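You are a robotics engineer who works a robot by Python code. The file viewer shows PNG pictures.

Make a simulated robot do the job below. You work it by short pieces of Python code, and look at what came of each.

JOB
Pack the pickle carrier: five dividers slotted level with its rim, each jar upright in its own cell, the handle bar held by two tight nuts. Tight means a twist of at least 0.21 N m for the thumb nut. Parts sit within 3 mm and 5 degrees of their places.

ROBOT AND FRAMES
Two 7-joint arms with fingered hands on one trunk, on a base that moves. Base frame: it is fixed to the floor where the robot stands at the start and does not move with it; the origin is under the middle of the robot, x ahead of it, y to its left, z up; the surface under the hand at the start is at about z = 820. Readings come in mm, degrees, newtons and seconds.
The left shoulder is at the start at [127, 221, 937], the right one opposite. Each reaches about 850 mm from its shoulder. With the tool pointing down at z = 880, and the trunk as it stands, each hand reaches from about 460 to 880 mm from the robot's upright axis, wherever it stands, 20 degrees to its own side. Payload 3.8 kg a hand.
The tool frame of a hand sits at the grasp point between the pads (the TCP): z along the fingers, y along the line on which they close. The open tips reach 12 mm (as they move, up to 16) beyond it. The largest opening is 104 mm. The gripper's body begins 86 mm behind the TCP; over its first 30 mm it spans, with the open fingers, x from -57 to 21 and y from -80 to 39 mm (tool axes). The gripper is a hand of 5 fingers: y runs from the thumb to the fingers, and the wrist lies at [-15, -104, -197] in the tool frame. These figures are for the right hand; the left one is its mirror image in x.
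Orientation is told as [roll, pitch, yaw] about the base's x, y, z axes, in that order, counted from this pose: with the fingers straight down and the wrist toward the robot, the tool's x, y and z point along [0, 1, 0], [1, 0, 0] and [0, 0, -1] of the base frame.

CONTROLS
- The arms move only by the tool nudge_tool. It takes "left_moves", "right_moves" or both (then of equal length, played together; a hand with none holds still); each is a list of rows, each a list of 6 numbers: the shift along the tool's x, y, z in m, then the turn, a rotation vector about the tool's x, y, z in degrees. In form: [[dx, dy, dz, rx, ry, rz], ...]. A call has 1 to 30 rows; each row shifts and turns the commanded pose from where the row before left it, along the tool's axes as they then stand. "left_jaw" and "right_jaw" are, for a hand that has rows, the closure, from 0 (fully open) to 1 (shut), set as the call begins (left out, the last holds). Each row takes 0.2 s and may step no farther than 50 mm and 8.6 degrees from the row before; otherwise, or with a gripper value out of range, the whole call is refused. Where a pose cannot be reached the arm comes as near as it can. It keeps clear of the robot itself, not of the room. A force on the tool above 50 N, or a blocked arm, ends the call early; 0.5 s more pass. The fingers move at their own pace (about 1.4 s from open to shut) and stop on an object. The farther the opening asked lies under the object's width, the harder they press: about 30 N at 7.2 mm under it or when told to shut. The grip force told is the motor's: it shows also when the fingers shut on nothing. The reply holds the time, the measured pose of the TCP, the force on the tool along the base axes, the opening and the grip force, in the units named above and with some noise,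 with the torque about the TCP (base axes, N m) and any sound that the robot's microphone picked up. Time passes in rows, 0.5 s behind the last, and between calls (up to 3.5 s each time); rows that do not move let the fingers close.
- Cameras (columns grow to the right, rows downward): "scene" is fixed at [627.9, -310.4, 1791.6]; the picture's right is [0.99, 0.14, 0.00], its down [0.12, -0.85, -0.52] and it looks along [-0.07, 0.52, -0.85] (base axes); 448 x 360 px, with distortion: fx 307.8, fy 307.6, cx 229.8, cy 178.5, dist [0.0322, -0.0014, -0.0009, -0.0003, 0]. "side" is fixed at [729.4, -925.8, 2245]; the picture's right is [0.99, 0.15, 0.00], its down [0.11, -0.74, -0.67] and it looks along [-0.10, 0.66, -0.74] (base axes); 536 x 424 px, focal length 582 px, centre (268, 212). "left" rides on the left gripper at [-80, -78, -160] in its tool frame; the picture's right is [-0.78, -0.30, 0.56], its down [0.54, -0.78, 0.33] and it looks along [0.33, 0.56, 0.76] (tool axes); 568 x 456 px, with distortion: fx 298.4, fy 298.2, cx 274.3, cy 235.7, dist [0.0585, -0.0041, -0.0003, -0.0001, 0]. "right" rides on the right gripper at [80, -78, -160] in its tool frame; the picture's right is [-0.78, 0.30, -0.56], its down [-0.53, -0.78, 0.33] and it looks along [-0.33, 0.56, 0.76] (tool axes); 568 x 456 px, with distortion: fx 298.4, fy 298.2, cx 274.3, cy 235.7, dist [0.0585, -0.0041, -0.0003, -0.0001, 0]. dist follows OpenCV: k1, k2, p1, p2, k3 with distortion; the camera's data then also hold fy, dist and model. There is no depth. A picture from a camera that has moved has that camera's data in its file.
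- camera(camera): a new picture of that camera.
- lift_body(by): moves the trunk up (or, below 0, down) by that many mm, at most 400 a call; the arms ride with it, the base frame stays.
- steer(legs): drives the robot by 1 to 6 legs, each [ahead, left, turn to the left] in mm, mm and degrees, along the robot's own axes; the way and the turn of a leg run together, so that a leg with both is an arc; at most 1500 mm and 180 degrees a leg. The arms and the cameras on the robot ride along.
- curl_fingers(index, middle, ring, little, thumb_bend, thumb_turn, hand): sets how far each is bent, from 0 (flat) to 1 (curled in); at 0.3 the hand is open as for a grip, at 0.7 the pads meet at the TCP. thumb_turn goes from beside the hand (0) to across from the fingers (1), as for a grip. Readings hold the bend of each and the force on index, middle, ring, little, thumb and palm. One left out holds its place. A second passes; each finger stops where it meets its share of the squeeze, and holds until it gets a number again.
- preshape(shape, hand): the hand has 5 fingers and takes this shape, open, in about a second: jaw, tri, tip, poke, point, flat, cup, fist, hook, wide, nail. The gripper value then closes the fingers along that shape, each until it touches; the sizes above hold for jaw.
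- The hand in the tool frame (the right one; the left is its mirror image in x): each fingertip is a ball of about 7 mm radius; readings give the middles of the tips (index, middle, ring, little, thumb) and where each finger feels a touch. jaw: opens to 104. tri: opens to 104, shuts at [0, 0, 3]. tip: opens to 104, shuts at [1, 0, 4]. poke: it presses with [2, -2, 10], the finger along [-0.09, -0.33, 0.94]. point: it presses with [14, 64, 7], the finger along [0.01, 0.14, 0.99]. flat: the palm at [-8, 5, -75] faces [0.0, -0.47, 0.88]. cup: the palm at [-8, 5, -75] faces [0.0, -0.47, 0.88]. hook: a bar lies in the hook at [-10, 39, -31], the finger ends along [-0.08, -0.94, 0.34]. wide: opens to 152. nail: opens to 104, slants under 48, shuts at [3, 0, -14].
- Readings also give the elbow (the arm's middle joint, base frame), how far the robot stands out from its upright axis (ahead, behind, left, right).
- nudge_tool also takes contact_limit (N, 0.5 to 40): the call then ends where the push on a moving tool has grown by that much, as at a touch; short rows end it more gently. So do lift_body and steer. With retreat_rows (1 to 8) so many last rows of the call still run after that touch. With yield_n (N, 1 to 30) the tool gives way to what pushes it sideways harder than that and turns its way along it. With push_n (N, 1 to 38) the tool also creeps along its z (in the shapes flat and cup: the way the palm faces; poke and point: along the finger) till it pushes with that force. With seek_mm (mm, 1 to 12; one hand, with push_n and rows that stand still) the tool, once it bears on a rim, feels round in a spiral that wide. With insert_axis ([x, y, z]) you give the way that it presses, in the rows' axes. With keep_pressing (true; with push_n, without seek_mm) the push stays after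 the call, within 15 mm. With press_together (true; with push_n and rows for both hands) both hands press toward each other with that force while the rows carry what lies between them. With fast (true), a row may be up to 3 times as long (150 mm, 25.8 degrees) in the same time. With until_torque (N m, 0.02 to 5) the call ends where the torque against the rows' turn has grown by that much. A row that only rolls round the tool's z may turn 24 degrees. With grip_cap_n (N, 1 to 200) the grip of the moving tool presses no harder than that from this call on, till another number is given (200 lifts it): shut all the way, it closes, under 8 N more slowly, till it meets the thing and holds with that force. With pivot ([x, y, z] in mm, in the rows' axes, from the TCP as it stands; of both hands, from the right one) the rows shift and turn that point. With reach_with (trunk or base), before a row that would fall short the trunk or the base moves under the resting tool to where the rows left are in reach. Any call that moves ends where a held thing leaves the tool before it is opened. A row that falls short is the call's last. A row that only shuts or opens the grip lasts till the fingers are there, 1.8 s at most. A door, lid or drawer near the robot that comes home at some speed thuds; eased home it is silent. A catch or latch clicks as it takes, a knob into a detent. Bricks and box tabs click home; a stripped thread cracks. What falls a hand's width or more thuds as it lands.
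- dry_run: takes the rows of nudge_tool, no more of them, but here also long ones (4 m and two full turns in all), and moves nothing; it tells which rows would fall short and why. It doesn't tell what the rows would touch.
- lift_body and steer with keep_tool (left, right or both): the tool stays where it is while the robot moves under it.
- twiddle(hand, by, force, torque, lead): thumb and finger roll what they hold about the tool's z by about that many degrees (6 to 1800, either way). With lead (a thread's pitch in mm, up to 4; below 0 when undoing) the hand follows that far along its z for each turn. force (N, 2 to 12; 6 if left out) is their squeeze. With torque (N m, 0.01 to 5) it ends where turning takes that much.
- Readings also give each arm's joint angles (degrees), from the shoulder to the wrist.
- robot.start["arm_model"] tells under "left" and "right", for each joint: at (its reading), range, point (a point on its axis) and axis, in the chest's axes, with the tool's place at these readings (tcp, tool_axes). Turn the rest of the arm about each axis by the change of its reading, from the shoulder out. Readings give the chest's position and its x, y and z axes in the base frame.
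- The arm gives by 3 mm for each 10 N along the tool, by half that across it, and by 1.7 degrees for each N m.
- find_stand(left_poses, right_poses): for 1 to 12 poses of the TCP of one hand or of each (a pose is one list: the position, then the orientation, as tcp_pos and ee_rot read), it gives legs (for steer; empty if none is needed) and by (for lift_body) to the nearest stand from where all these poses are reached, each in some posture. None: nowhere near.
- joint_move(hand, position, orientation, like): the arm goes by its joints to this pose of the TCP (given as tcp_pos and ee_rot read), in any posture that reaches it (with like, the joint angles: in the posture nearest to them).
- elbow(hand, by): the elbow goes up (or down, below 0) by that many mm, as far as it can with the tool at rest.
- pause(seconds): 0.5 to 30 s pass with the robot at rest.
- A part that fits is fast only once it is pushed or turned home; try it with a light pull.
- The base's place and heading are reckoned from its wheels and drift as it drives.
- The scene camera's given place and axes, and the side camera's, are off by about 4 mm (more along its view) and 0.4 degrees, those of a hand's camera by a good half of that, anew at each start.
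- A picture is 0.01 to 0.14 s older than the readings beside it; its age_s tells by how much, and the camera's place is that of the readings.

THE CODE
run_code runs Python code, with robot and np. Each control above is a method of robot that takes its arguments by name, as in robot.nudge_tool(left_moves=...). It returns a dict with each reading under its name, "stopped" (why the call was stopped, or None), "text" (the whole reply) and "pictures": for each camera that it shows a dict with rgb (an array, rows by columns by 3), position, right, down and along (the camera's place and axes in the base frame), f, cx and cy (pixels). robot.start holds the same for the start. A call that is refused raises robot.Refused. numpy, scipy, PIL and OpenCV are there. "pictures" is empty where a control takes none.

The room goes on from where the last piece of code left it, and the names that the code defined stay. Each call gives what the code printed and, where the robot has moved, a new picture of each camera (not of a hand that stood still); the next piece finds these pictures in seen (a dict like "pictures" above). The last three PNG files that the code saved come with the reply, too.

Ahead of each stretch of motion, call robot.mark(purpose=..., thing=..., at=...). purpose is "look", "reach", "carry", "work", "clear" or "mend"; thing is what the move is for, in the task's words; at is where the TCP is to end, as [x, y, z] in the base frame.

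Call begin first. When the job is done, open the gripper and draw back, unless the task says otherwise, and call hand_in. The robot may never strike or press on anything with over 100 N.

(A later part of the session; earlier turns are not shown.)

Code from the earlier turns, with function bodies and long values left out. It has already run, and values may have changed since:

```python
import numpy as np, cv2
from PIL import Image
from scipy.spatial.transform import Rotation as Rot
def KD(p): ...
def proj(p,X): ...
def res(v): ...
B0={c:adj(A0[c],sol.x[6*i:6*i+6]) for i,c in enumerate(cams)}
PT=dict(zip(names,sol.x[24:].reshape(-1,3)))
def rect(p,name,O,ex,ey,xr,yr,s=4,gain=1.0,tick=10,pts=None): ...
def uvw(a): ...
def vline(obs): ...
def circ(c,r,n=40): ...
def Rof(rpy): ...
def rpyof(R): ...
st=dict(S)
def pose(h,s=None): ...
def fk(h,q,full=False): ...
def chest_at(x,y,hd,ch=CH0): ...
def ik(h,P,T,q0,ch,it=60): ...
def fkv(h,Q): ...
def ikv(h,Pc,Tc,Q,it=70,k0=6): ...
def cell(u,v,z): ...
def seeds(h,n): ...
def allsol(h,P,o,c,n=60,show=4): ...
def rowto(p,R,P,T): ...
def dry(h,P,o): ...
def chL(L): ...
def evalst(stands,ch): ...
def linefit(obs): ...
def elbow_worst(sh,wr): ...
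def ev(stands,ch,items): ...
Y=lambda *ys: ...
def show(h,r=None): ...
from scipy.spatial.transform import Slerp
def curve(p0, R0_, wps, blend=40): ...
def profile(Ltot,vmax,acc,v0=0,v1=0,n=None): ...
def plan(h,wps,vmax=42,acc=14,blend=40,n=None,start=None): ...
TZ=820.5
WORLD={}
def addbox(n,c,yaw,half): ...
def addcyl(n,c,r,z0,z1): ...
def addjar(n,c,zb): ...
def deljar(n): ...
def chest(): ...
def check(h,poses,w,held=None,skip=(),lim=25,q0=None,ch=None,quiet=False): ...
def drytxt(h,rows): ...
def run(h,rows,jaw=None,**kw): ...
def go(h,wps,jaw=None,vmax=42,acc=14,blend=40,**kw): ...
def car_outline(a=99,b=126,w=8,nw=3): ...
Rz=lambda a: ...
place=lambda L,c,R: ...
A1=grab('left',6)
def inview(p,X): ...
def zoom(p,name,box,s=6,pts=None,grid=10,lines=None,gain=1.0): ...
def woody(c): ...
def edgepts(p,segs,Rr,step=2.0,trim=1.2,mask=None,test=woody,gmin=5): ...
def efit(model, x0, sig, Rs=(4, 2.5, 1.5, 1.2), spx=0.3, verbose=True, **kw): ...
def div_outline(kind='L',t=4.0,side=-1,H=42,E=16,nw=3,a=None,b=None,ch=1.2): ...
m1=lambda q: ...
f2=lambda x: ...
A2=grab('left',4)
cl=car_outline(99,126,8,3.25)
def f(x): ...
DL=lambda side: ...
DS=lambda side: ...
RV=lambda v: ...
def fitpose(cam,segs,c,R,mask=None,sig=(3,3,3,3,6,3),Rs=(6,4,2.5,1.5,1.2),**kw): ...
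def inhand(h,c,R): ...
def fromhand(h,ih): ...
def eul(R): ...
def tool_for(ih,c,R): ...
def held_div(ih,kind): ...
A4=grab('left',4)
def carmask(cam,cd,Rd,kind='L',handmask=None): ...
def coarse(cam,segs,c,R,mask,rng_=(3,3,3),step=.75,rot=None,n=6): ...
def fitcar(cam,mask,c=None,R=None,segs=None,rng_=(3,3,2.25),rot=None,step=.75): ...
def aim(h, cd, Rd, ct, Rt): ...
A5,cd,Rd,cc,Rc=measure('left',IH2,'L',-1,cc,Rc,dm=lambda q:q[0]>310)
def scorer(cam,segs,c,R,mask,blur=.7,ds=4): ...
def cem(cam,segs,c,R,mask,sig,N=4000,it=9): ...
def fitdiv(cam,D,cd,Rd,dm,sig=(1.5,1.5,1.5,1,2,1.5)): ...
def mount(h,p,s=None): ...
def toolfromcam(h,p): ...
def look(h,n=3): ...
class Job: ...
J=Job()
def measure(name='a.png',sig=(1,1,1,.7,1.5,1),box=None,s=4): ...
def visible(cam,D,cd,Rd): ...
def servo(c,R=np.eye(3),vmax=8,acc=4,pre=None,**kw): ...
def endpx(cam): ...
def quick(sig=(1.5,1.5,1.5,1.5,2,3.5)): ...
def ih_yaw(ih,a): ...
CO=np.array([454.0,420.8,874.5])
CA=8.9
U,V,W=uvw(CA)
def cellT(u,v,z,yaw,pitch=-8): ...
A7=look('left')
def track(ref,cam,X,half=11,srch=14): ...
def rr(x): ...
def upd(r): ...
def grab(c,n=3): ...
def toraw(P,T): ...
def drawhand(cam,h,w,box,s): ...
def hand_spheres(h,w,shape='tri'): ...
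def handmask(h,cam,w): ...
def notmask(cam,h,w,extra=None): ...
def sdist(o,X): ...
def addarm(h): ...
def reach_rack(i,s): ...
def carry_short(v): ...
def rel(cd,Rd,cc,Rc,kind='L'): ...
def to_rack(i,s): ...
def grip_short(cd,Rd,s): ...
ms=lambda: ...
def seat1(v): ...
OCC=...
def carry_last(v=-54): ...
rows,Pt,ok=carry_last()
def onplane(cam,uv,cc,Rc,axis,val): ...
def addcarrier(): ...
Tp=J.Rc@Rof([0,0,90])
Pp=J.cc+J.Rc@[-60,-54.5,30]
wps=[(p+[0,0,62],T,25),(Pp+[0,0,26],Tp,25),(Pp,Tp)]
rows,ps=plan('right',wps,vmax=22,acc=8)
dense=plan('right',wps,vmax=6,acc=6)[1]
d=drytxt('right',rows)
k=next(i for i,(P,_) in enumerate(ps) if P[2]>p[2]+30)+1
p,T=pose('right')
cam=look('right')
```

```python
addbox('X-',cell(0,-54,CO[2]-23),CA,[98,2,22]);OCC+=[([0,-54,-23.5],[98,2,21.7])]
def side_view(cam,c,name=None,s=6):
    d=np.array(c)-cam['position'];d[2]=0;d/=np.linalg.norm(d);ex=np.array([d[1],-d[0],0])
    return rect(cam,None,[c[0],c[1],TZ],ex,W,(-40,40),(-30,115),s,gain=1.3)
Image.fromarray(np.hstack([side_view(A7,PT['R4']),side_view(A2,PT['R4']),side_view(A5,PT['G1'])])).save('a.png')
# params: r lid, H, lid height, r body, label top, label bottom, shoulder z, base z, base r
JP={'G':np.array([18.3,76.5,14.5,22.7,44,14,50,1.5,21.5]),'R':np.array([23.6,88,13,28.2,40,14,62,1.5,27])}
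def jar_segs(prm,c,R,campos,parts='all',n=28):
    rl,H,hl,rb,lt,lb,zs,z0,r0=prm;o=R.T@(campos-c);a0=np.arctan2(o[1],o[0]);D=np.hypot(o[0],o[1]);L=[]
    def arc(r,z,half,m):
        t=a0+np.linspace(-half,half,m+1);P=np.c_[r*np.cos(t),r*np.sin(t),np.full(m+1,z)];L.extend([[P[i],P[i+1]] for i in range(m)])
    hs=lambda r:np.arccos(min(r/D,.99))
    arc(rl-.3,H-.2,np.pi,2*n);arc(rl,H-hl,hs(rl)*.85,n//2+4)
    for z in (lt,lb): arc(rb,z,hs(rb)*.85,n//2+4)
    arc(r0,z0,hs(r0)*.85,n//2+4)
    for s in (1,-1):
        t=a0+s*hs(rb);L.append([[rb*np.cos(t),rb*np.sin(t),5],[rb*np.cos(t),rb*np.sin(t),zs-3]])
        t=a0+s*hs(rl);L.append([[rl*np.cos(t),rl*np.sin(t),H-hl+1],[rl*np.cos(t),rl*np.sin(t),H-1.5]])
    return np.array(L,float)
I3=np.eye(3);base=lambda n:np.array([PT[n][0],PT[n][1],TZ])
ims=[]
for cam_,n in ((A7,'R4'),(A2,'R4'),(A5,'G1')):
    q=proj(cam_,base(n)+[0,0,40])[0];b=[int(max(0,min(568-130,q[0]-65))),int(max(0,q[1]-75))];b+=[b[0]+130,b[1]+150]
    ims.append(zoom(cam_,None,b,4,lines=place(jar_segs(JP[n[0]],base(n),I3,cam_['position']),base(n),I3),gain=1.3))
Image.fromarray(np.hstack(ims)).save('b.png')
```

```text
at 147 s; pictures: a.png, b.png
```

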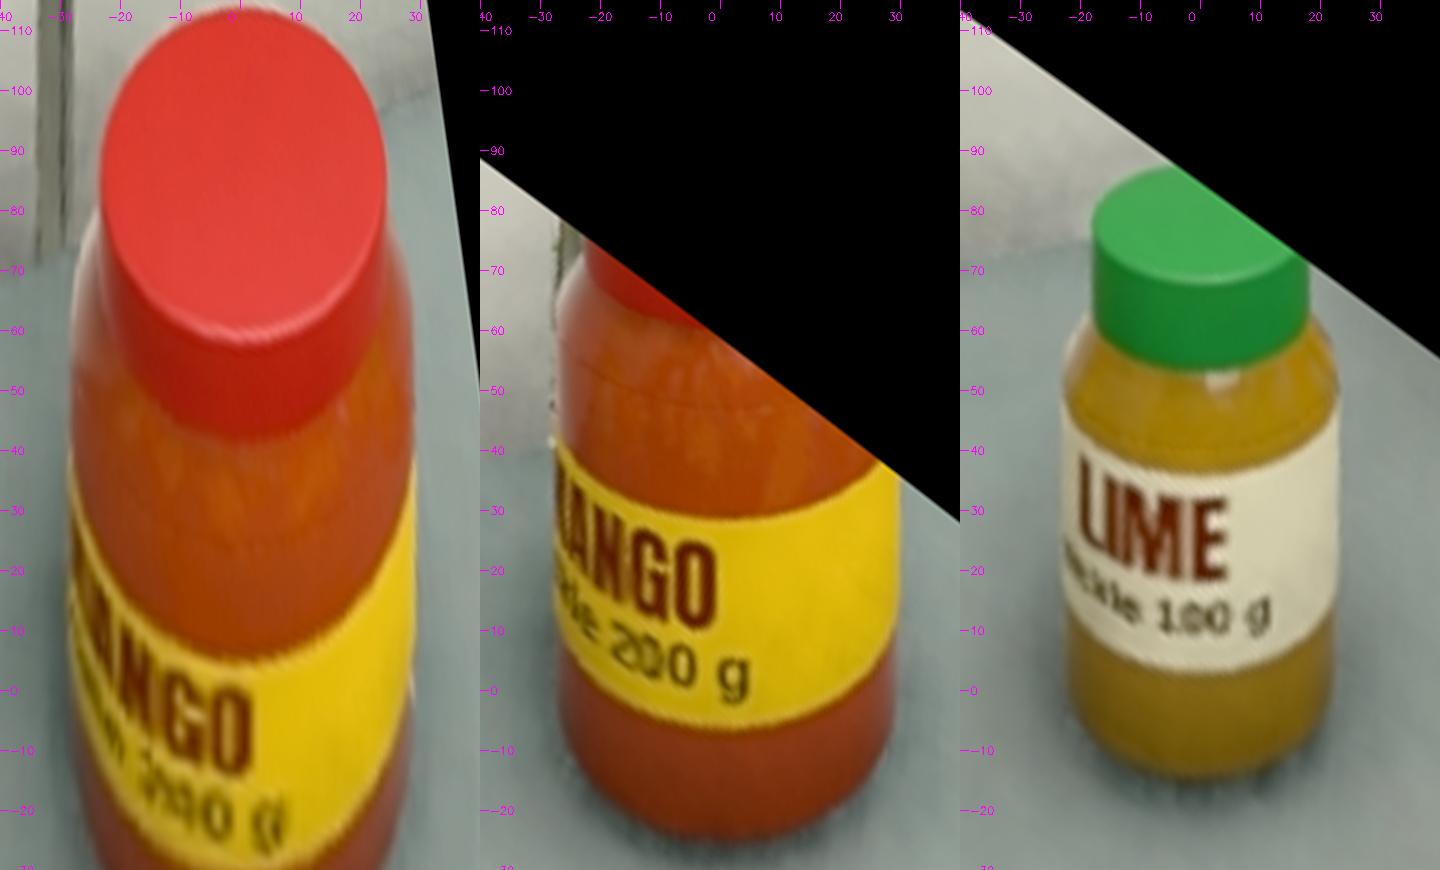

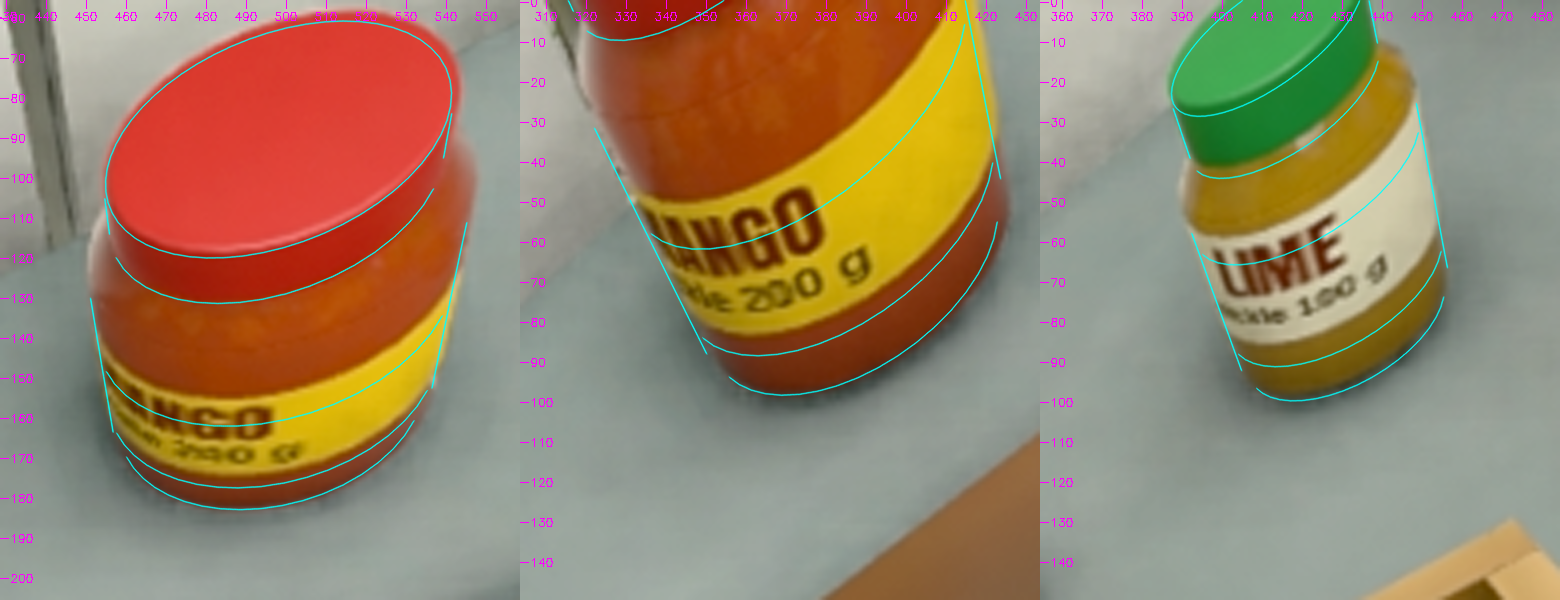

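```python
JP={'G':np.array([18.3,77.5,14.5,22.7,50,20,52,2,21.5]),'R':np.array([23.8,89,13.5,28.2,50.5,20,62,2,27])}
def fitdims(k,views):
    def f(x):
        out=[]
        for i,(c_,n) in enumerate(views):
            b=base(n)+x[9+3*i:12+3*i];out.append((c_,place(jar_segs(x[:9],base(n),I3,c_['position'],n=12),b,I3)))
        return out
    x=efit(f,np.r_[JP[k],np.zeros(3*len(views))],[1,2,2,1,3,3,.01,1,1]+[1.5]*3*len(views),Rs=(3,2,1.5),test=None,trim=.3,verbose=False)
    print(k,x[:9].round(2),x[9:].reshape(-1,3).round(1).tolist());JP[k]=x[:9];return f(x)
vr=fitdims('R',[(A7,'R4'),(A2,'R4'),(A1,'R4'),(A5,'R4'),(B0['right'],'R1'),(B0['right'],'R2'),(B0['left'],'R2')])
vg=fitdims('G',[(A4,'G1'),(A5,'G1'),(A4,'G2'),(B0['right'],'G1'),(B0['right'],'G2'),(B0['left'],'G3'),(B0['left'],'G2')])
ims=[]
for c_,L in (vr[0],vr[2],vg[0],vg[4]):
    q=proj(c_,L.reshape(-1,3)).mean(0);b=[int(max(0,min(568-110,q[0]-55))),int(max(0,q[1]-60))];b+=[b[0]+110,b[1]+140];ims.append(zoom(c_,None,b,3,lines=L,gain=1.3))
Image.fromarray(np.hstack(ims)).save('a.png')
```

```text
R [24.   89.37 14.45 28.32 49.73 19.47 62.    2.33 27.94] [[-0.1, -0.4, 0.4], [-0.2, -1.1, -0.5], [0.2, -0.8, 1.3], [1.3, -0.6, 0.6], [0.4, -0.6, -0.4], [0.4, -0.2, -0.8], [-0.5, 1.1, 0.2]]
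G [18.42 76.9  14.22 22.96 49.39 19.03 52.    2.9  23.12] [[0.5, -1.6, 0.0], [2.8, -0.3, 0.0], [1.2, -1.9, -1.1], [0.8, -0.3, 0.0], [0.6, -0.6, 0.1], [-0.6, 1.2, 1.5], [0.3, 0.7, 0.5]]
at 147 s; pictures: a.png
```

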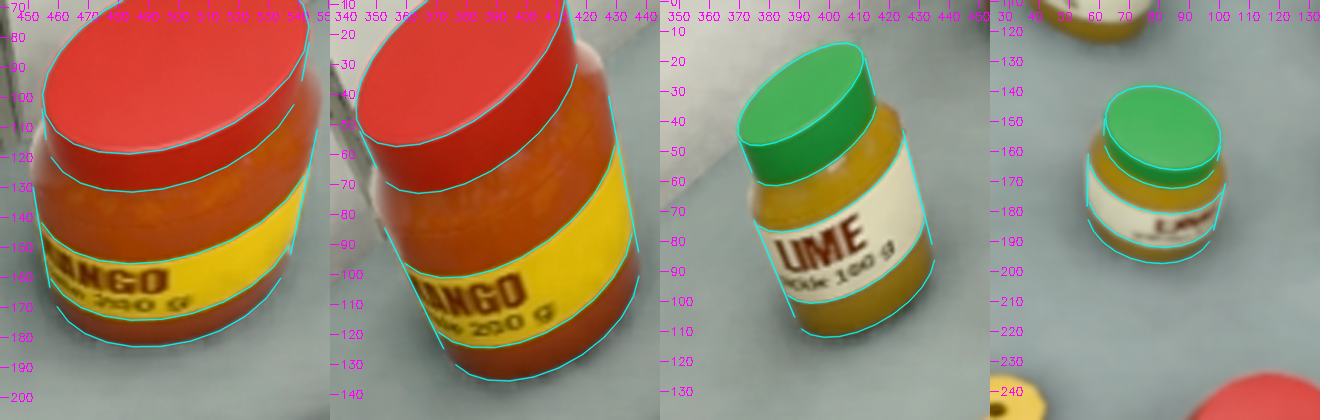

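```python
JH={'G':77.,'R':89.3};JR={'G':18.4,'R':24.};FLZ=CO[2]-45.1
def addjar(n,c,zb):
    if n[0]=='G': addcyl(n,c,23,zb,zb+57);addcyl(n+'l',c,19,zb,zb+77)
    else: addcyl(n,c,28.4,zb,zb+69);addcyl(n+'l',c,24.3,zb,zb+89.3)
for n in PT:
    if n[0] in 'GR': addjar(n,PT[n],TZ)
def clear_at(h,P,T,w,skip=()):
    Sp=hand_spheres(h,w);X=Sp[:,:3]@T.T+P;b=(999,'')
    for n,o in WORLD.items():
        if n in skip or n=='other': continue
        d=(sdist(o,X)-Sp[:,3]).min()
        if d<b[0]: b=(d,n)
    return b
def yawscan(h,k,u,v,yaws):
    P=cell(u,v,FLZ+JH[k]-3.5);out=[]
    for y in yaws:
        d,n=clear_at(h,P,Rof([0,0,CA+y]),2*JR[k]+8);out.append('%d:%.0f%s'%(y,d,n[:5]))
    print(h[0],k,u,v,' '.join(out))
W0=dict(WORLD)
seq=[('right','G',0,87),('right','G',-60,27),('right','R',-60,87),('right','G',0,27),('right','R',60,87),('right','G',60,27),('right','G',-60,-27),('right','G',0,-27),('left','G',0,-87),('left','G',60,-27),('left','R',-60,-87),('right','R',60,-87)]
for i,(h,k,u,v) in enumerate(seq):
    yawscan(h,k,u,v,(-15,0,15,30,45,60,75,90) if h=='right' else (30,15,0,-15,-30,-45,-60));addjar(k+'p%d'%i,cell(u,v,0),FLZ)
WORLD.clear();WORLD.update(W0)
```

```text
r G 0 87 -15:17D+ 0:17D+ 15:14post1 30:5post1 45:-4post1 60:-10post1 75:-12post1 90:-15post1
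r G -60 27 -15:18wu-1 0:18wu-1 15:18wu-1 30:18D- 45:18X+ 60:18X+ 75:18X+ 90:18X+
r R -60 87 -15:0Gp0l 0:1Gp0l 15:-0Gp0l 30:2Gp0l 45:1post1 60:-0post1 75:3Gp1l 90:1Gp1l
r G 0 27 -15:3Gp1l 0:1Gp1l 15:3Gp1l 30:9Gp1l 45:8Gp0l 60:0Gp0l 75:-4Gp0l 90:-2Gp0l
r R 60 87 -15:3Gp0l 0:1Gp0l 15:3Gp0l 30:9Gp0l 45:17Gp0l 60:26Gp3l 75:30wv1 90:24post1
r G 60 27 -15:3Gp3l 0:1Gp3l 15:3Gp3l 30:9Gp3l 45:2Rp4l 60:-7Rp4l 75:-10Rp4l 90:-9Rp4l
r G -60 -27 -15:18wu-1 0:18wu-1 15:18wu-1 30:14Gp1l 45:4Gp1l 60:-4Gp1l 75:-5Gp1l 90:-5Gp1l
r G 0 -27 -15:3Gp6l 0:1Gp6l 15:3Gp6l 30:9Gp6l 45:4Gp3l 60:-4Gp3l 75:-5Gp3l 90:-5Gp3l
l G 0 -87 30:12Gp7l 15:15Gp7l 0:17D+ -15:14post- -30:5post- -45:-4post- -60:-10post-
l G 60 -27 30:9Gp7l 15:3Gp7l 0:1Gp7l -15:3Gp7l -30:9Gp7l -45:12Gp5l -60:4Gp5l
l R -60 -87 30:4Gp8l 15:0Gp8l 0:1Gp8l -15:-0Gp8l -30:2Gp8l -45:1post- -60:-0post-
r R 60 -87 -15:3Gp8l 0:1Gp8l 15:3Gp8l 30:9Gp8l 45:9post- 60:4Gp9l 75:0Gp9l 90:1Gp9l
at 147 s; pictures: none, as the robot has not moved
```

```python
cells=[(u,v) for v in (87,27,-27,-87) for u in (-60,0,60)];kind=['R' if abs(u)==60 and abs(v)==87 else 'G' for u,v in cells]
YW={'right':[0,10,20,30,40,50,60,70,80],'left':[30,20,10,0,-10,-20,-30,-40]}
CLR={}
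for i,(u,v) in enumerate(cells):
    for h in YW:
        M=[]
        for y in YW[h]:
            P=cell(u,v,FLZ+JH[kind[i]]-3.5);T=Rof([0,0,CA+y]);w=2*JR[kind[i]]+8;Sp=hand_spheres(h,w);X=Sp[:,:3]@T.T+P
            row=[clear_at(h,P,T,w,skip=[n for n in WORLD if n[0] in 'GR'])[0]]
            for j,(u2_,v2_) in enumerate(cells):
                c_=cell(u2_,v2_,0)[:2];g_=kind[j]=='G'
                row.append(999 if j==i else min((sdist(('cyl',c_,23 if g_ else 28.4,FLZ,FLZ+(57 if g_ else 69)),X)-Sp[:,3]).min(),(sdist(('cyl',c_,19 if g_ else 24.3,FLZ,FLZ+JH[kind[j]]),X)-Sp[:,3]).min()))
            M.append(row)
        CLR[i,h]=np.array(M)
import itertools
def best_order(leftcells):
    hand=['left' if i in leftcells else 'right' for i in range(12)]
    f={0:(0,[])}
    for m in range(4096):
        if m not in f: continue
        idx=[0]+[1+j for j in range(12) if m>>j&1];nl=sum(m>>j&1 for j in leftcells)
        for i in range(12):
            if m>>i&1: continue
            h=hand[i]
            if h=='right' and nl>0 and (cells[i][1]>0 or nl<len(leftcells)): continue
            if h=='left' and any(hand[j]=='right' and cells[j][1]>0 and not m>>j&1 for j in range(12)): continue
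            c=CLR[i,h][:,idx].min(1);cost=np.exp(-np.minimum(c,14)/3)+1e-4*np.abs(np.array(YW[h])-(25 if h=='right' else 0));k=cost.argmin()
            s=f[m][0]+cost[k]
            if (m|1<<i) not in f or s<f[m|1<<i][0]: f[m|1<<i]=(s,f[m][1]+[(h[0],kind[i],cells[i],YW[h][k],round(c[k],1))])
    return f.get(4095,(99,[]))
res_=[]
for g2_ in [i for i in range(12) if kind[i]=='G' and cells[i] not in ((0,-87),(0,87))]:
    for red in ([],[9],[11],[9,11]):
        res_.append(best_order([10,g2_]+red))
for s,o in sorted(res_)[:4]: print(round(s,2),o)
```

```text
0.2 [('r', 'G', (0, 87), 10, np.float64(17.3)), ('r', 'R', (-60, 87), 80, np.float64(14.8)), ('r', 'G', (-60, 27), 20, np.float64(14.8)), ('r', 'G', (-60, -27), 20, np.float64(18.1)), ('r', 'G', (0, -27), 40, np.float64(14.0)), ('r', 'G', (0, 27), 40, np.float64(11.6)), ('r', 'G', (60, 27), 40, np.float64(14.0)), ('r', 'R', (60, 87), 40, np.float64(14.4)), ('l', 'G', (60, -27), -40, np.float64(14.0)), ('l', 'G', (0, -87), 0, np.float64(17.4)), ('l', 'R', (60, -87), -40, np.float64(14.4)), ('r', 'R', (-60, -87), 50, np.float64(8.2))]
0.24 [('r', 'G', (0, 87), 10, np.float64(17.3)), ('r', 'R', (-60, 87), 80, np.float64(14.8)), ('r', 'G', (-60, 27), 20, np.float64(14.8)), ('r', 'G', (-60, -27), 20, np.float64(18.1)), ('r', 'G', (0, -27), 40, np.float64(14.0)), ('r', 'G', (0, 27), 40, np.float64(11.6)), ('r', 'G', (60, 27), 40, np.float64(14.0)), ('r', 'R', (60, 87), 40, np.float64(14.4)), ('l', 'G', (60, -27), -40, np.float64(14.0)), ('l', 'G', (0, -87), 0, np.float64(17.4)), ('r', 'R', (-60, -87), 50, np.float64(8.2)), ('r', 'R', (60, -87), 30, np.float64(9.0))]
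0.24 [('r', 'G', (0, 87), 10, np.float64(17.3)), ('r', 'R', (-60, 87), 80, np.float64(14.8)), ('r', 'R', (60, 87), 40, np.float64(14.4)), ('r', 'G', (-60, 27), 20, np.float64(14.8)), ('r', 'G', (0, 27), 40, np.float64(11.6)), ('l', 'G', (60, 27), -40, np.float64(11.0)), ('l', 'G', (0, -87), 0, np.float64(17.4)), ('r', 'R', (-60, -87), 60, np.float64(16.7)), ('r', 'G', (-60, -27), 20, np.float64(14.4)), ('r', 'G', (0, -27), 30, np.float64(9.1)), ('r', 'R', (60, -87), 60, np.float64(14.0)), ('r', 'G', (60, -27), 30, np.float64(9.1))]
0.24 [('r', 'G', (0, 87), 10, np.float64(17.3)), ('r', 'R', (-60, 87), 80, np.float64(14.8)), ('r', 'R', (60, 87), 40, np.float64(14.4)), ('r', 'G', (-60, 27), 20, np.float64(14.8)), ('r', 'G', (0, 27), 40, np.float64(11.6)), ('l', 'G', (60, 27), -40, np.float64(11.0)), ('l', 'G', (0, -87), 0, np.float64(17.4)), ('l', 'R', (60, -87), -40, np.float64(14.4)), ('r', 'R', (-60, -87), 60, np.float64(16.7)), ('r', 'G', (-60, -27), 20, np.float64(14.4)), ('r', 'G', (0, -27), 30, np.float64(9.1)), ('r', 'G', (60, -27), 30, np.float64(9.1))]
at 147 s; pictures: none, as the robot has not moved
```

```python
def grid_segs():
    L=[]
    for u in (-27,27):
        for v0,v1 in ((-117,-58),(-50,-4),(4,50),(58,117)):
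            for e in (-2,2): L.append([(u+e,v0,-1.8),(u+e,v1,-1.8)])
    for v in (-54,0,54):
        for u0,u1 in ((-90,-30),(-24,24),(30,90)):
            for e in (-2,2): L.append([(u0,v+e,-1.8),(u1,v+e,-1.8)])
    return np.array(L,float)
clg=np.vstack([cl,grid_segs()])
PLACED={};SRC={n:base(n) for n in PT if n[0] in 'GR'}
def hullmask(cam,m,X):
    X=X[inview(cam,X)]
    if len(X)>2: cv2.fillConvexPoly(m,cv2.convexHull(np.clip(proj(cam,X),-2000,2000).astype(np.int32)),1)
def jarhull(k,c,R=I3):
    r=JP[k][3];return np.vstack([circ([0,0,0],r,16),circ([0,0,JP[k][6]+4],r,16),circ([0,0,JH[k]],JR[k]+.5,16)])@R.T+c
def mk_mask(cam,h,w,jars=(),posts=False,dil=5):
    m=handmask(h,cam,w).astype(np.uint8)
    for k,c,R in jars: hullmask(cam,m,jarhull(k,c,R))
    if posts:
        for s in (1,-1): hullmask(cam,m,np.array([[a,s*b,z] for a in (-15.5,15.5) for b in (126,144) for z in (0,40,78.5)])@J.Rc.T+J.cc)
    m=cv2.dilate(m,np.ones((dil,dil),np.uint8));return lambda q:m[int(round(q[1])),int(round(q[0]))]==0
def nearer(cam,c,skip):
    d=np.linalg.norm((c-cam['position'])[:2]);al={**SRC,**PLACED}
    return [(n[0],x,I3) for n,x in al.items() if n!=skip and np.linalg.norm((x-cam['position'])[:2])<d]
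def fitjar(cam,h,w,n,c,R,sig,name=None,occl=None):
    k=n[0];mk=mk_mask(cam,h,w,nearer(cam,c,n),dil=3);piv=np.array([0,0,JH[k]-7])
    if occl is not None: mk0=mk;mk=lambda q:mk0(q) and occl(q)
    D=jar_segs(JP[k],c,R,cam['position'],n=12)-piv;cp=c+R@piv
    cp,R=cem(cam,D,cp,R,mk,[*sig[:3],sig[3],sig[3],.01],N=2000,it=8)
    D=jar_segs(JP[k],cp-R@piv,R,cam['position'],n=12)-piv
    cp,R=fitpose(cam,D,cp,R,mk,sig=(2,2,min(sig[2],2),sig[3],sig[3],.01),Rs=(1.5,1.2),test=None,trim=.3,verbose=False)
    return cp-R@piv,R,place(D,cp,R)
def crop_on(cam,L,extra=(),size=(300,300),s=2):
    q=proj(cam,L.reshape(-1,3)).mean(0);b=[int(np.clip(q[0]-size[0]/2,0,568-size[0])),int(np.clip(q[1]-size[1]/2,0,456-size[1]))];b+=[b[0]+size[0],b[1]+size[1]]
    return zoom(cam,None,b,s,lines=list(L)+list(extra),gain=1.3,grid=0)
jawfor=lambda w:1-w/102.3
def held_jar(k,ih):
    r=JP[k][3];X=np.vstack([circ([0,0,z],r-3,14) for z in (3,20,38,54)]);return np.c_[X@ih[1].T+ih[0],np.full(len(X),3.)]
def safe(h,wps,w,held=None,skip=(),first=0,last=0,need=10,quiet=True):
    dense=plan(h,wps,vmax=12,acc=12)[1];b,q=check(h,dense[first:len(dense)-last],w,held,skip=skip,lim=40,quiet=quiet)
    return min([v[0] for v in b.values()]+[40]),b,q
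def toolsl(T0,T1,t): return Slerp([0,1],Rot.from_matrix([T0,T1]))(t).as_matrix()
def best_path(h,P1,T1,w,held,ztops,vias,skip=(),first=4,last=5,need=14,blend=55):
    p,T=pose(h);cand=[]
    for z in ztops:
        for via in vias:
            a=np.array([p[0],p[1],max(z-10,p[2]+20)]);b=np.array([P1[0],P1[1],max(z-10,P1[2]+20)]);pts=[a]+[np.array([x[0],x[1],z]) for x in via]+[b]
            s=np.r_[0,np.cumsum(np.linalg.norm(np.diff(pts,axis=0),axis=1))];Ltot=s[-1]+2*z
            wps=[(x,toolsl(T,T1,t/s[-1]),blend if 0<i<len(pts)-1 else blend*.9) for i,(x,t) in enumerate(zip(pts,s))]+[(P1,T1)]
            cand.append((Ltot,wps))
    for Lt,wps in sorted(cand,key=lambda c:c[0]):
        dense=plan(h,wps,vmax=12,acc=12)[1]
        free=[x for x in dense if np.linalg.norm((x[0]-p)[:2])>4 and np.linalg.norm((x[0]-P1)[:2])>4]
        b,q=check(h,free,w,held,skip=skip,lim=40,quiet=True);m=min([v[0] for v in b.values()]+[40])
        if m>=need:
            rows=plan(h,wps,vmax=44,acc=11)[0];d=drytxt(h,rows)
            if d.startswith('every') and len(rows)<=29: print('  path z',round(wps[0][0][2]+10),'n',len(rows),'clear',m,min(b,key=lambda k:b[k][0]) if b else '');return rows
            print('  dry:',len(rows),d[:150])
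    print('  NO PATH',b);return None
VIAS=[[],[cell(65,-125,0)],[cell(70,-60,0)],[cell(-65,-135,0)]]
def reach_jar(h,n,yaw,jaw=None,lead=0,pitch=0):
    k=n[0];G=SRC[n]+[0,0,JH[k]-3.5];Tq=Rof([0,pitch,yaw]);w=st[h+'_grip_width'] if jaw is None else 102.3*(1-jaw)
    print(n,'grip clearance',clear_at(h,G,Tq,2*JR[k]+20,skip=(n,n+'l')))
    rows=best_path(h,G+[0,0,32],Tq,w,None,(965,990,1015,1040),VIAS)
    if rows is None: return False
    robot.mark(purpose='reach',thing='jar',at=G.round().tolist())
    r=run(h,[[0]*6]*lead+rows,jaw=jaw);show(h);return not r['stopped']
def grip_jar(h,n,yaw,pitch=0):
    k=n[0];cam=look(h);c,R,L=fitjar(cam,h,st[h+'_grip_width'],n,SRC[n],I3,(2,2,1.5,.1));print('  jar at',c,'vs',SRC[n]);im1=crop_on(cam,L)
    if np.linalg.norm(c-SRC[n])>7: Image.fromarray(im1).save('a.png');print('  CHECK');return False
    Tq=Rof([0,pitch,yaw]);G=c+[0,0,JH[k]-3.5]+Tq@GOFF[h]
    go(h,[(G,Tq)],jaw=jawfor(2*JR[k]+20),vmax=16,acc=8)
    run(h,[[0]*6],jaw=1.0,grip_cap_n=16);upd(robot.curl_fingers(ring=1.0,hand=h));show(h)
    cam=look(h);c2,R2,L=fitjar(cam,h,2*JR[k],n,c,I3,(1.5,1.5,1,1.5));J.ih=inhand(h,c2,R2)
    print('  held: moved',c2-c,'tilt',eul(R2)[:2],'in hand',J.ih[0]);Image.fromarray(np.hstack([im1,crop_on(cam,L)])).save('a.png')
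    return abs(st[h+'_grip_width']-2*JR[k])<6 and st[h+'_grip_force']>8
GOFF={'right':np.array([0,-1.,0]),'left':np.array([0,1.,0])}
robot.mark(purpose='clear',thing='cross divider',at=(pose('right')[0]+[0,0,60]).round().tolist())
ok=reach_jar('right','G2',30,jaw=jawfor(46))
```

```text
G2 grip clearance (np.float64(36.62466503821754), 'R2l')
  path z 965 n 15 clear 30.6 stud-1
right pos [622.5, 240.8, 924.4] rot [0.3, 0.1, 30.27] F [-0.3, -0.7, -0.5] M [-0.02, 0.0, -0.03] w 14.7 gf 0.0 ff [0.0, 0.0, 0.0, 0.1, 0.1, 0.0]
   q [113.2, 37.6, -106.2, 100.3, 68.7, -56.5, 57.1] elbow [430.1, -133.7, 1172.0] stopped None
at 153 s; pictures: scene, right, side
```

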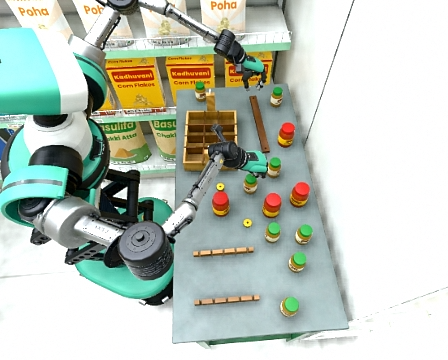

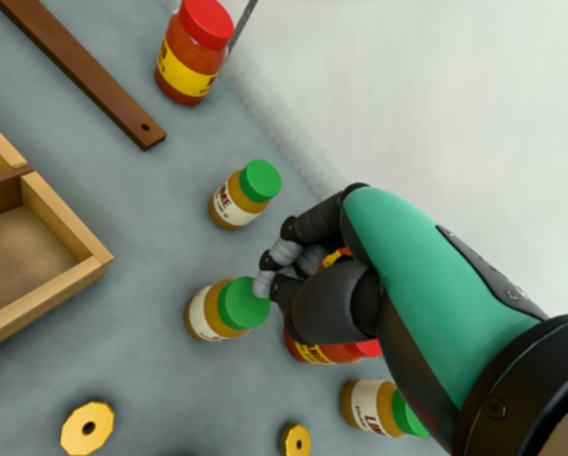

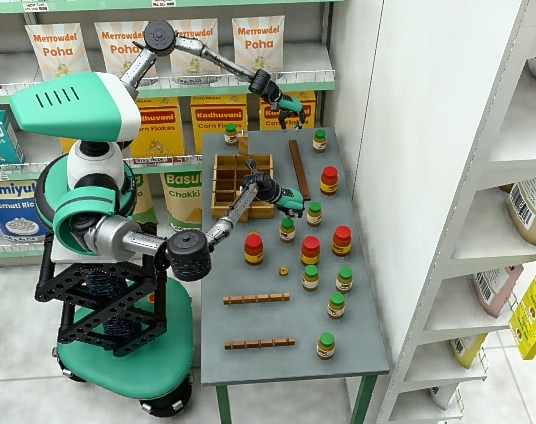

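```python
print(st['right_fingertips'],st['right_bend'],st['right_finger forces'],st['right_shape'])
cam=look('right');sc=grab('scene');sd=grab('side')
Image.fromarray(np.hstack([zoom(cam,None,(230,170,400,360),4,gain=1.6),zoom(sd,None,(262,175,319,238),12,gain=1.6)[:756].tolist() and np.pad(zoom(sd,None,(262,175,319,238),12,gain=1.6),((0,4),(0,0),(0,0)))])).save('a.png')
```

```text
[[7.4, -0.1, -2.6], [-10.3, -0.2, -7.5], [-24.8, -7.2, -54.8], [-35.8, -8.3, -61.7], [1.2, 12.6, -8.5]] [0.74, 0.75, 0.95, 0.96, 0.79, 1.0] [0.0, 0.0, 0.0, 0.1, 0.1, 0.0] tri
at 158 s; pictures: a.png
```

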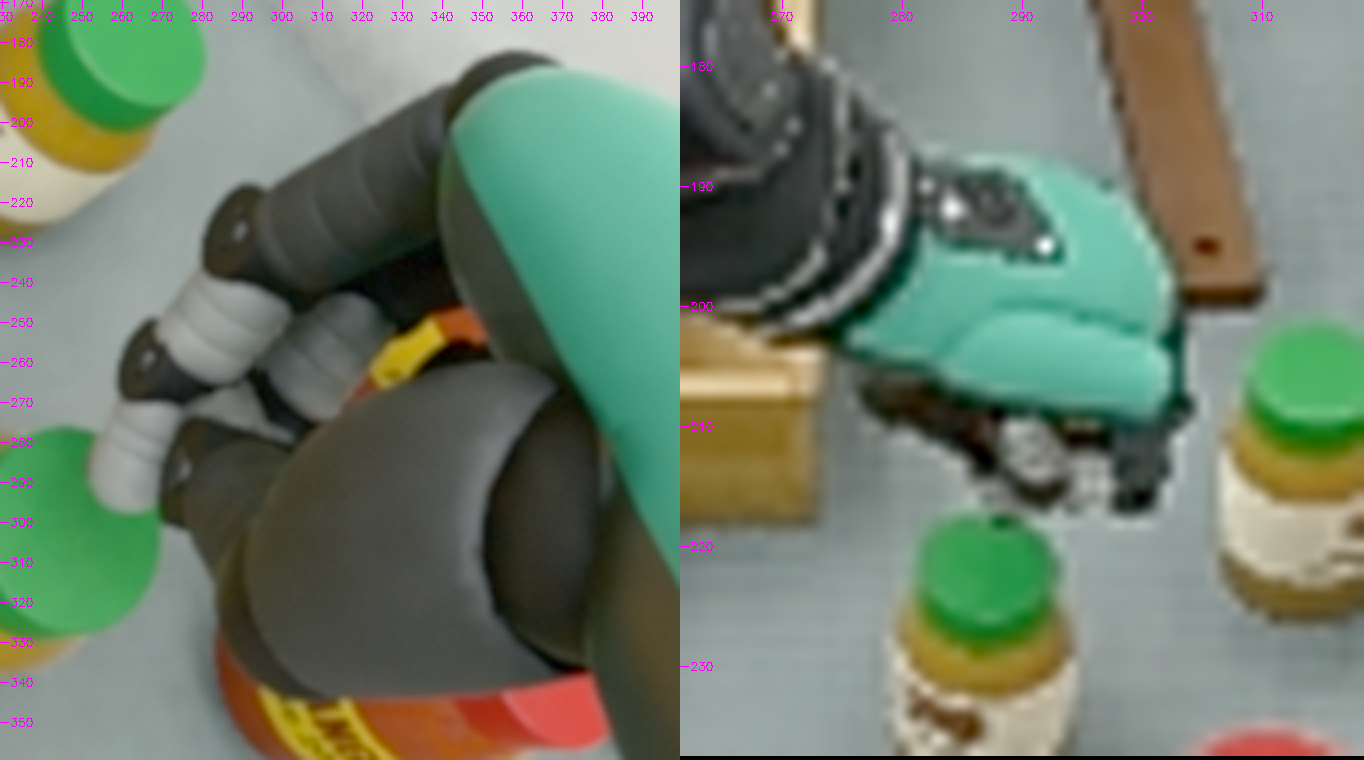

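```python
robot.mark(purpose='mend',thing='jar',at=pose('right')[0].round().tolist())
r=upd(robot.preshape(shape='tri',hand='right'));show('right');print(st['right_fingertips'],st['right_bend'])
```

```text
right pos [622.3, 241.0, 924.6] rot [0.3, 0.1, 30.27] F [0.3, 0.5, -0.2] M [0.01, 0.01, -0.01] w 95.7 gf 0.1 ff [0.0, 0.1, 0.1, 0.1, 0.0, 0.0]
   q [113.2, 37.5, -106.1, 100.3, 68.7, -56.5, 57.0] elbow [430.1, -133.7, 1172.0] stopped None
[[9.2, 51.3, 5.0], [-9.5, 53.5, 3.6], [-24.8, -7.2, -54.8], [-35.8, -8.3, -61.7], [-2.0, -56.1, 2.9]] [0.34, 0.35, 0.95, 0.96, 0.3, 0.99]
at 159 s; pictures: scene, right, side
```

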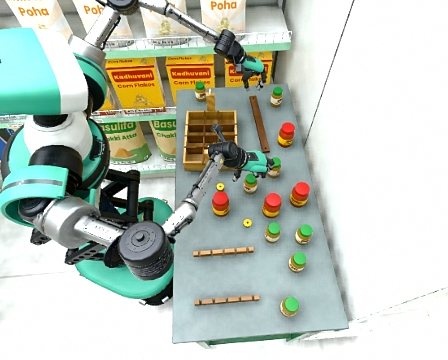

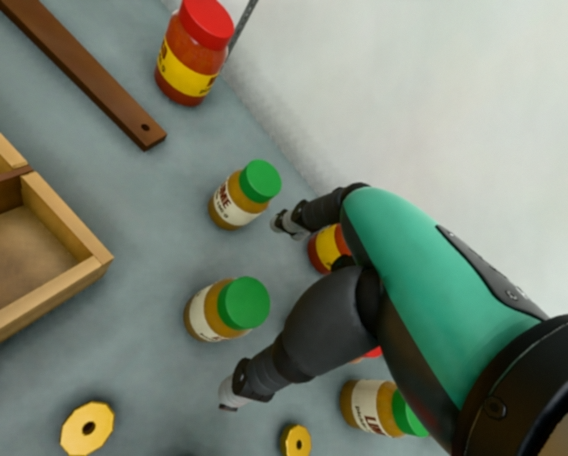

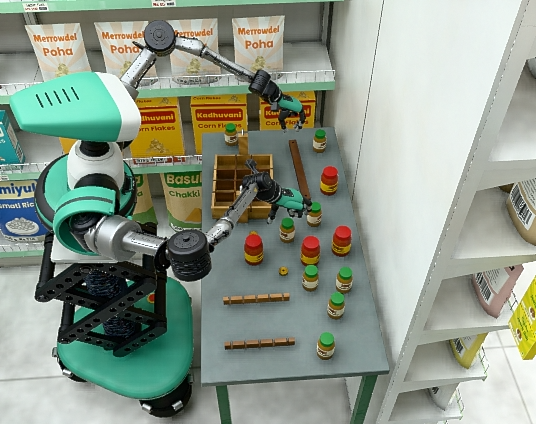

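```python
robot.mark(purpose='reach',thing='jar',at=(SRC['G2']+[0,0,73]).round().tolist())
ok=grip_jar('right','G2',30);print(ok,st['right_fingertips'],st.get('right_touch'))
```

```text
jar at [621.57 239.57 818.25] vs [622.7  239.08 820.5 ]
right pos [622.2, 238.2, 894.0] rot [-0.0, -0.3, 30.37] F [-0.4, -0.3, 0.6] M [0.0, -0.02, 0.0] w 30.3 gf 15.5 ff [8.5, 7.3, 0.0, 0.0, 15.0, 0.1]
   q [110.0, 37.9, -107.4, 101.0, 63.6, -54.4, 59.8] elbow [434.9, -132.0, 1159.5] stopped None
  held: moved [-0.68 -0.34  0.88] tilt [0.08 0.11] in hand [ 0.64 -0.03 73.43]
False [[9.2, 21.3, 4.1], [-9.0, 21.2, 3.4], [-23.4, -8.2, -62.0], [-35.8, -8.1, -65.9], [0.8, -22.6, 3.0]] [[7.6, 17.4, 3.6], [-6.8, 16.9, 4.6], None, None, [0.3, -18.0, 2.7]]
at 166 s; pictures: scene, right, side, a.png
```

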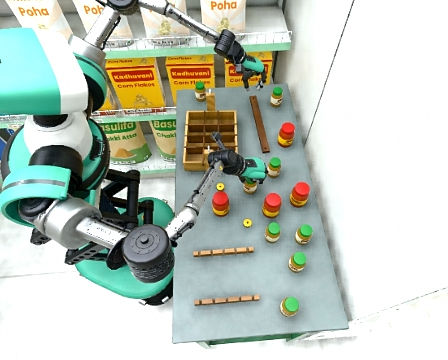

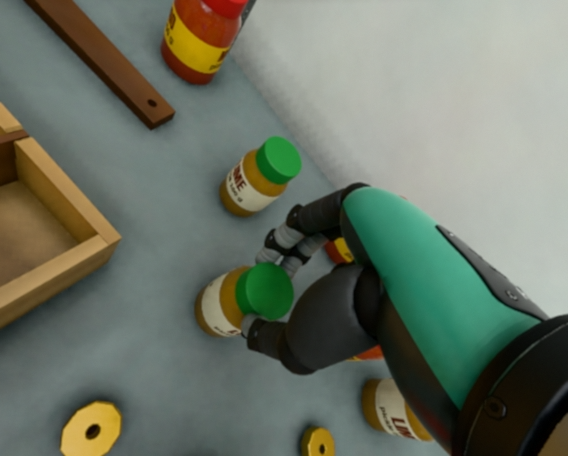

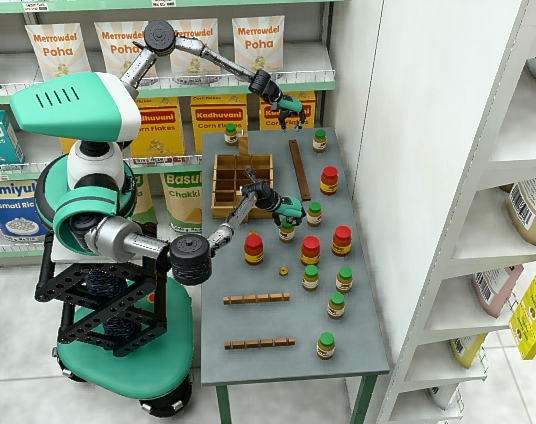

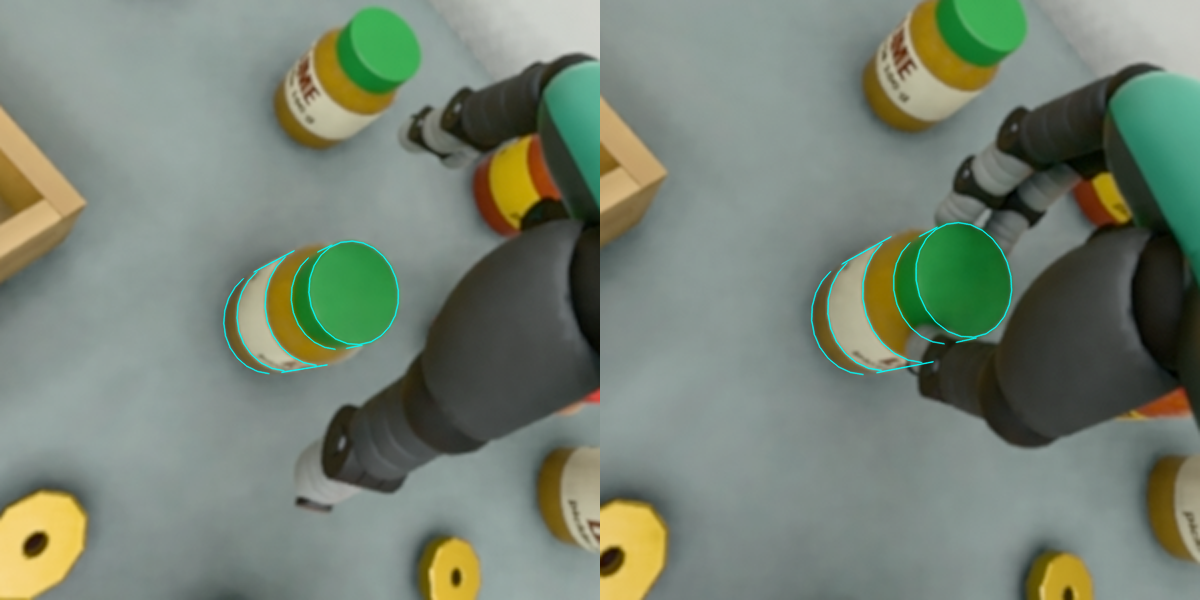

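```python
def upright(ih,yaw,pitch=0):
    T=Rof([0,pitch,yaw]);a=T@ih[1][:,2];ax=np.cross(a,W);return Rot.from_rotvec(ax).as_matrix()@T
def jar_target(ih,uv,z,yaw,pitch=0):
    T=upright(ih,yaw,pitch);return J.cc+J.Rc@[uv[0],uv[1],z]-T@ih[0],T
def see_jar(h,n,name,sig=(1,1,1,1.2),incell=False):
    cam=look(h);k=n[0];c,R=fromhand(h,J.ih)
    if not incell: c,R,L=fitjar(cam,h,2*JR[k],n,c,R,sig);ih=inhand(h,c,R);print('  slip',ih[0]-J.ih[0]);J.ih=ih
    else: L=place(jar_segs(JP[k],c,R,cam['position'],n=12),c,R)
    jars=[(k,c,R)]+[(m[0],x,I3) for m,x in {**SRC,**PLACED}.items() if m!=n]
    mk=mk_mask(cam,h,2*JR[k],jars,posts=True)
    c0,R0_=coarse(cam,clg,J.cc,J.Rc,mk,(2,2,2),1);J.cc,J.Rc=fitpose(cam,clg,c0,R0_,mk,sig=(1.5,1.5,1.5,.1,.1,.15),Rs=(1.5,1.2,1.0),verbose=False)
    J.c=J.Rc.T@(c-J.cc);ax=J.Rc.T@R[:,2];print('  carrier',J.cc,eul(J.Rc),'| jar base',J.c,'lid',J.c+ax*JH[k])
    Image.fromarray(crop_on(cam,L,place(clg,J.cc,J.Rc),size=(400,380),s=2)).save(name)
def carry_jar(h,n,uv,yaw,pitch=0):
    k=n[0];deljar(n);J.cc=J.cc.copy();J.Rc=Rz(eul(J.Rc)[2]);P1,T1=jar_target(J.ih,uv,8,CA+yaw,pitch)
    z0=JH[k]-3.5+TZ
    rows=best_path(h,P1,T1,2*JR[k],held_jar(k,J.ih),[z0+x for x in (105,120,135,155,185,200)],VIAS,need=12,blend=45)
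    if rows is None: return False
    robot.mark(purpose='carry',thing='jar',at=(P1-[0,0,53]).round().tolist())
    r=run(h,rows);show(h);SRC.pop(n,0)
    if r['stopped']: return False
    see_jar(h,n,'b.png');return np.linalg.norm(J.c[:2]-uv)<6
def set_jar(h,n,uv,yaw,pitch=0):
    Pa,T1=jar_target(J.ih,uv,3,CA+yaw,pitch);Pb,_=jar_target(J.ih,uv,-46.5,CA+yaw,pitch)
    r=go(h,[(Pa,T1),(Pb,T1)],vmax=5,acc=4,blend=2,contact_limit=3.5);show(h)
    see_jar(h,n,'c.png',incell=True)
    return J.c[2]<-42.5 and np.linalg.norm(J.c[:2]-uv)<2.6
def done_jar(n):
    PLACED[n]=J.cc+J.Rc@np.array([J.c[0],J.c[1],-45.1]);addjar(n,PLACED[n],FLZ)
ok=carry_jar('right','G2',(0,87),10);print(ok)
```

```text
path z 999 n 14 clear 12.8 other
right pos [441.4, 506.2, 953.3] rot [-0.2, -0.7, 18.67] F [0.1, -0.2, -0.6] M [-0.02, 0.0, 0.01] w 29.7 gf 15.9 ff [8.4, 7.4, 0.0, 0.0, 14.8, 0.0]
   q [108.0, -16.8, -93.5, 70.9, 62.0, -83.9, 86.5] elbow [385.5, 131.3, 1162.5] stopped None
  slip [-0.9  -0.41  0.13]
  carrier [453.05 421.15 872.7 ] [0.37 0.19 8.92] | jar base [ 2.59 86.03  6.36] lid [ 2.36 87.91 83.34]
True
at 169 s; pictures: scene, right, side, b.png
```

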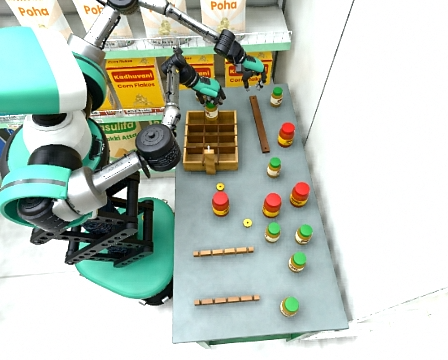

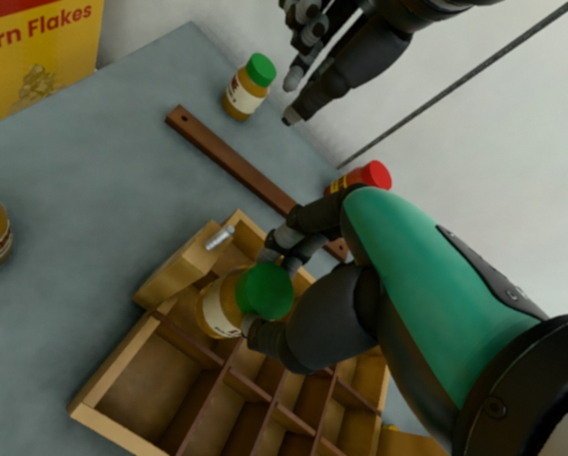

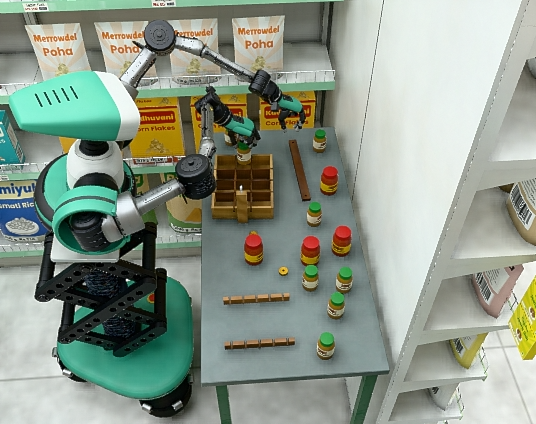

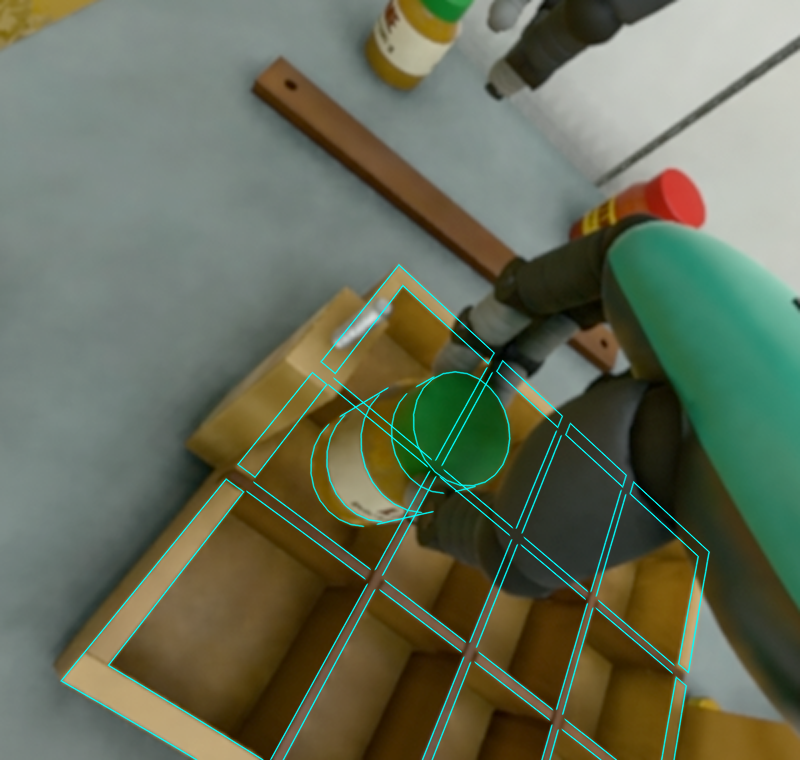

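```python
ok=set_jar('right','G2',(0,87),10);print(ok)
```

```text
STOPPED stopped in row 12 (right hand): the force on the tool changed by as much as was asked; the commanded pose now lies on the row's line, as far along as the tool got
right pos [439.3, 506.6, 902.9] rot [0.9, -0.8, 18.77] F [0.9, 0.4, -0.2] M [0.03, -0.01, -0.03] w 29.7 gf 15.7 ff [8.6, 7.6, 0.0, 0.0, 15.1, 0.0]
   q [98.4, -15.8, -92.5, 72.5, 51.7, -84.1, 87.8] elbow [390.0, 132.0, 1113.8] stopped stopped in row 12 (right hand): the force on the tool changed by as much as was asked; the commanded pose now lies on the row's line, as far along as the tool got
  carrier [452.3  419.91 874.01] [0.12 0.15 8.92] | jar base [  1.09  88.05 -44.43] lid [ 1.2  88.16 32.57]
True
at 172 s; pictures: scene, right, side, c.png
```

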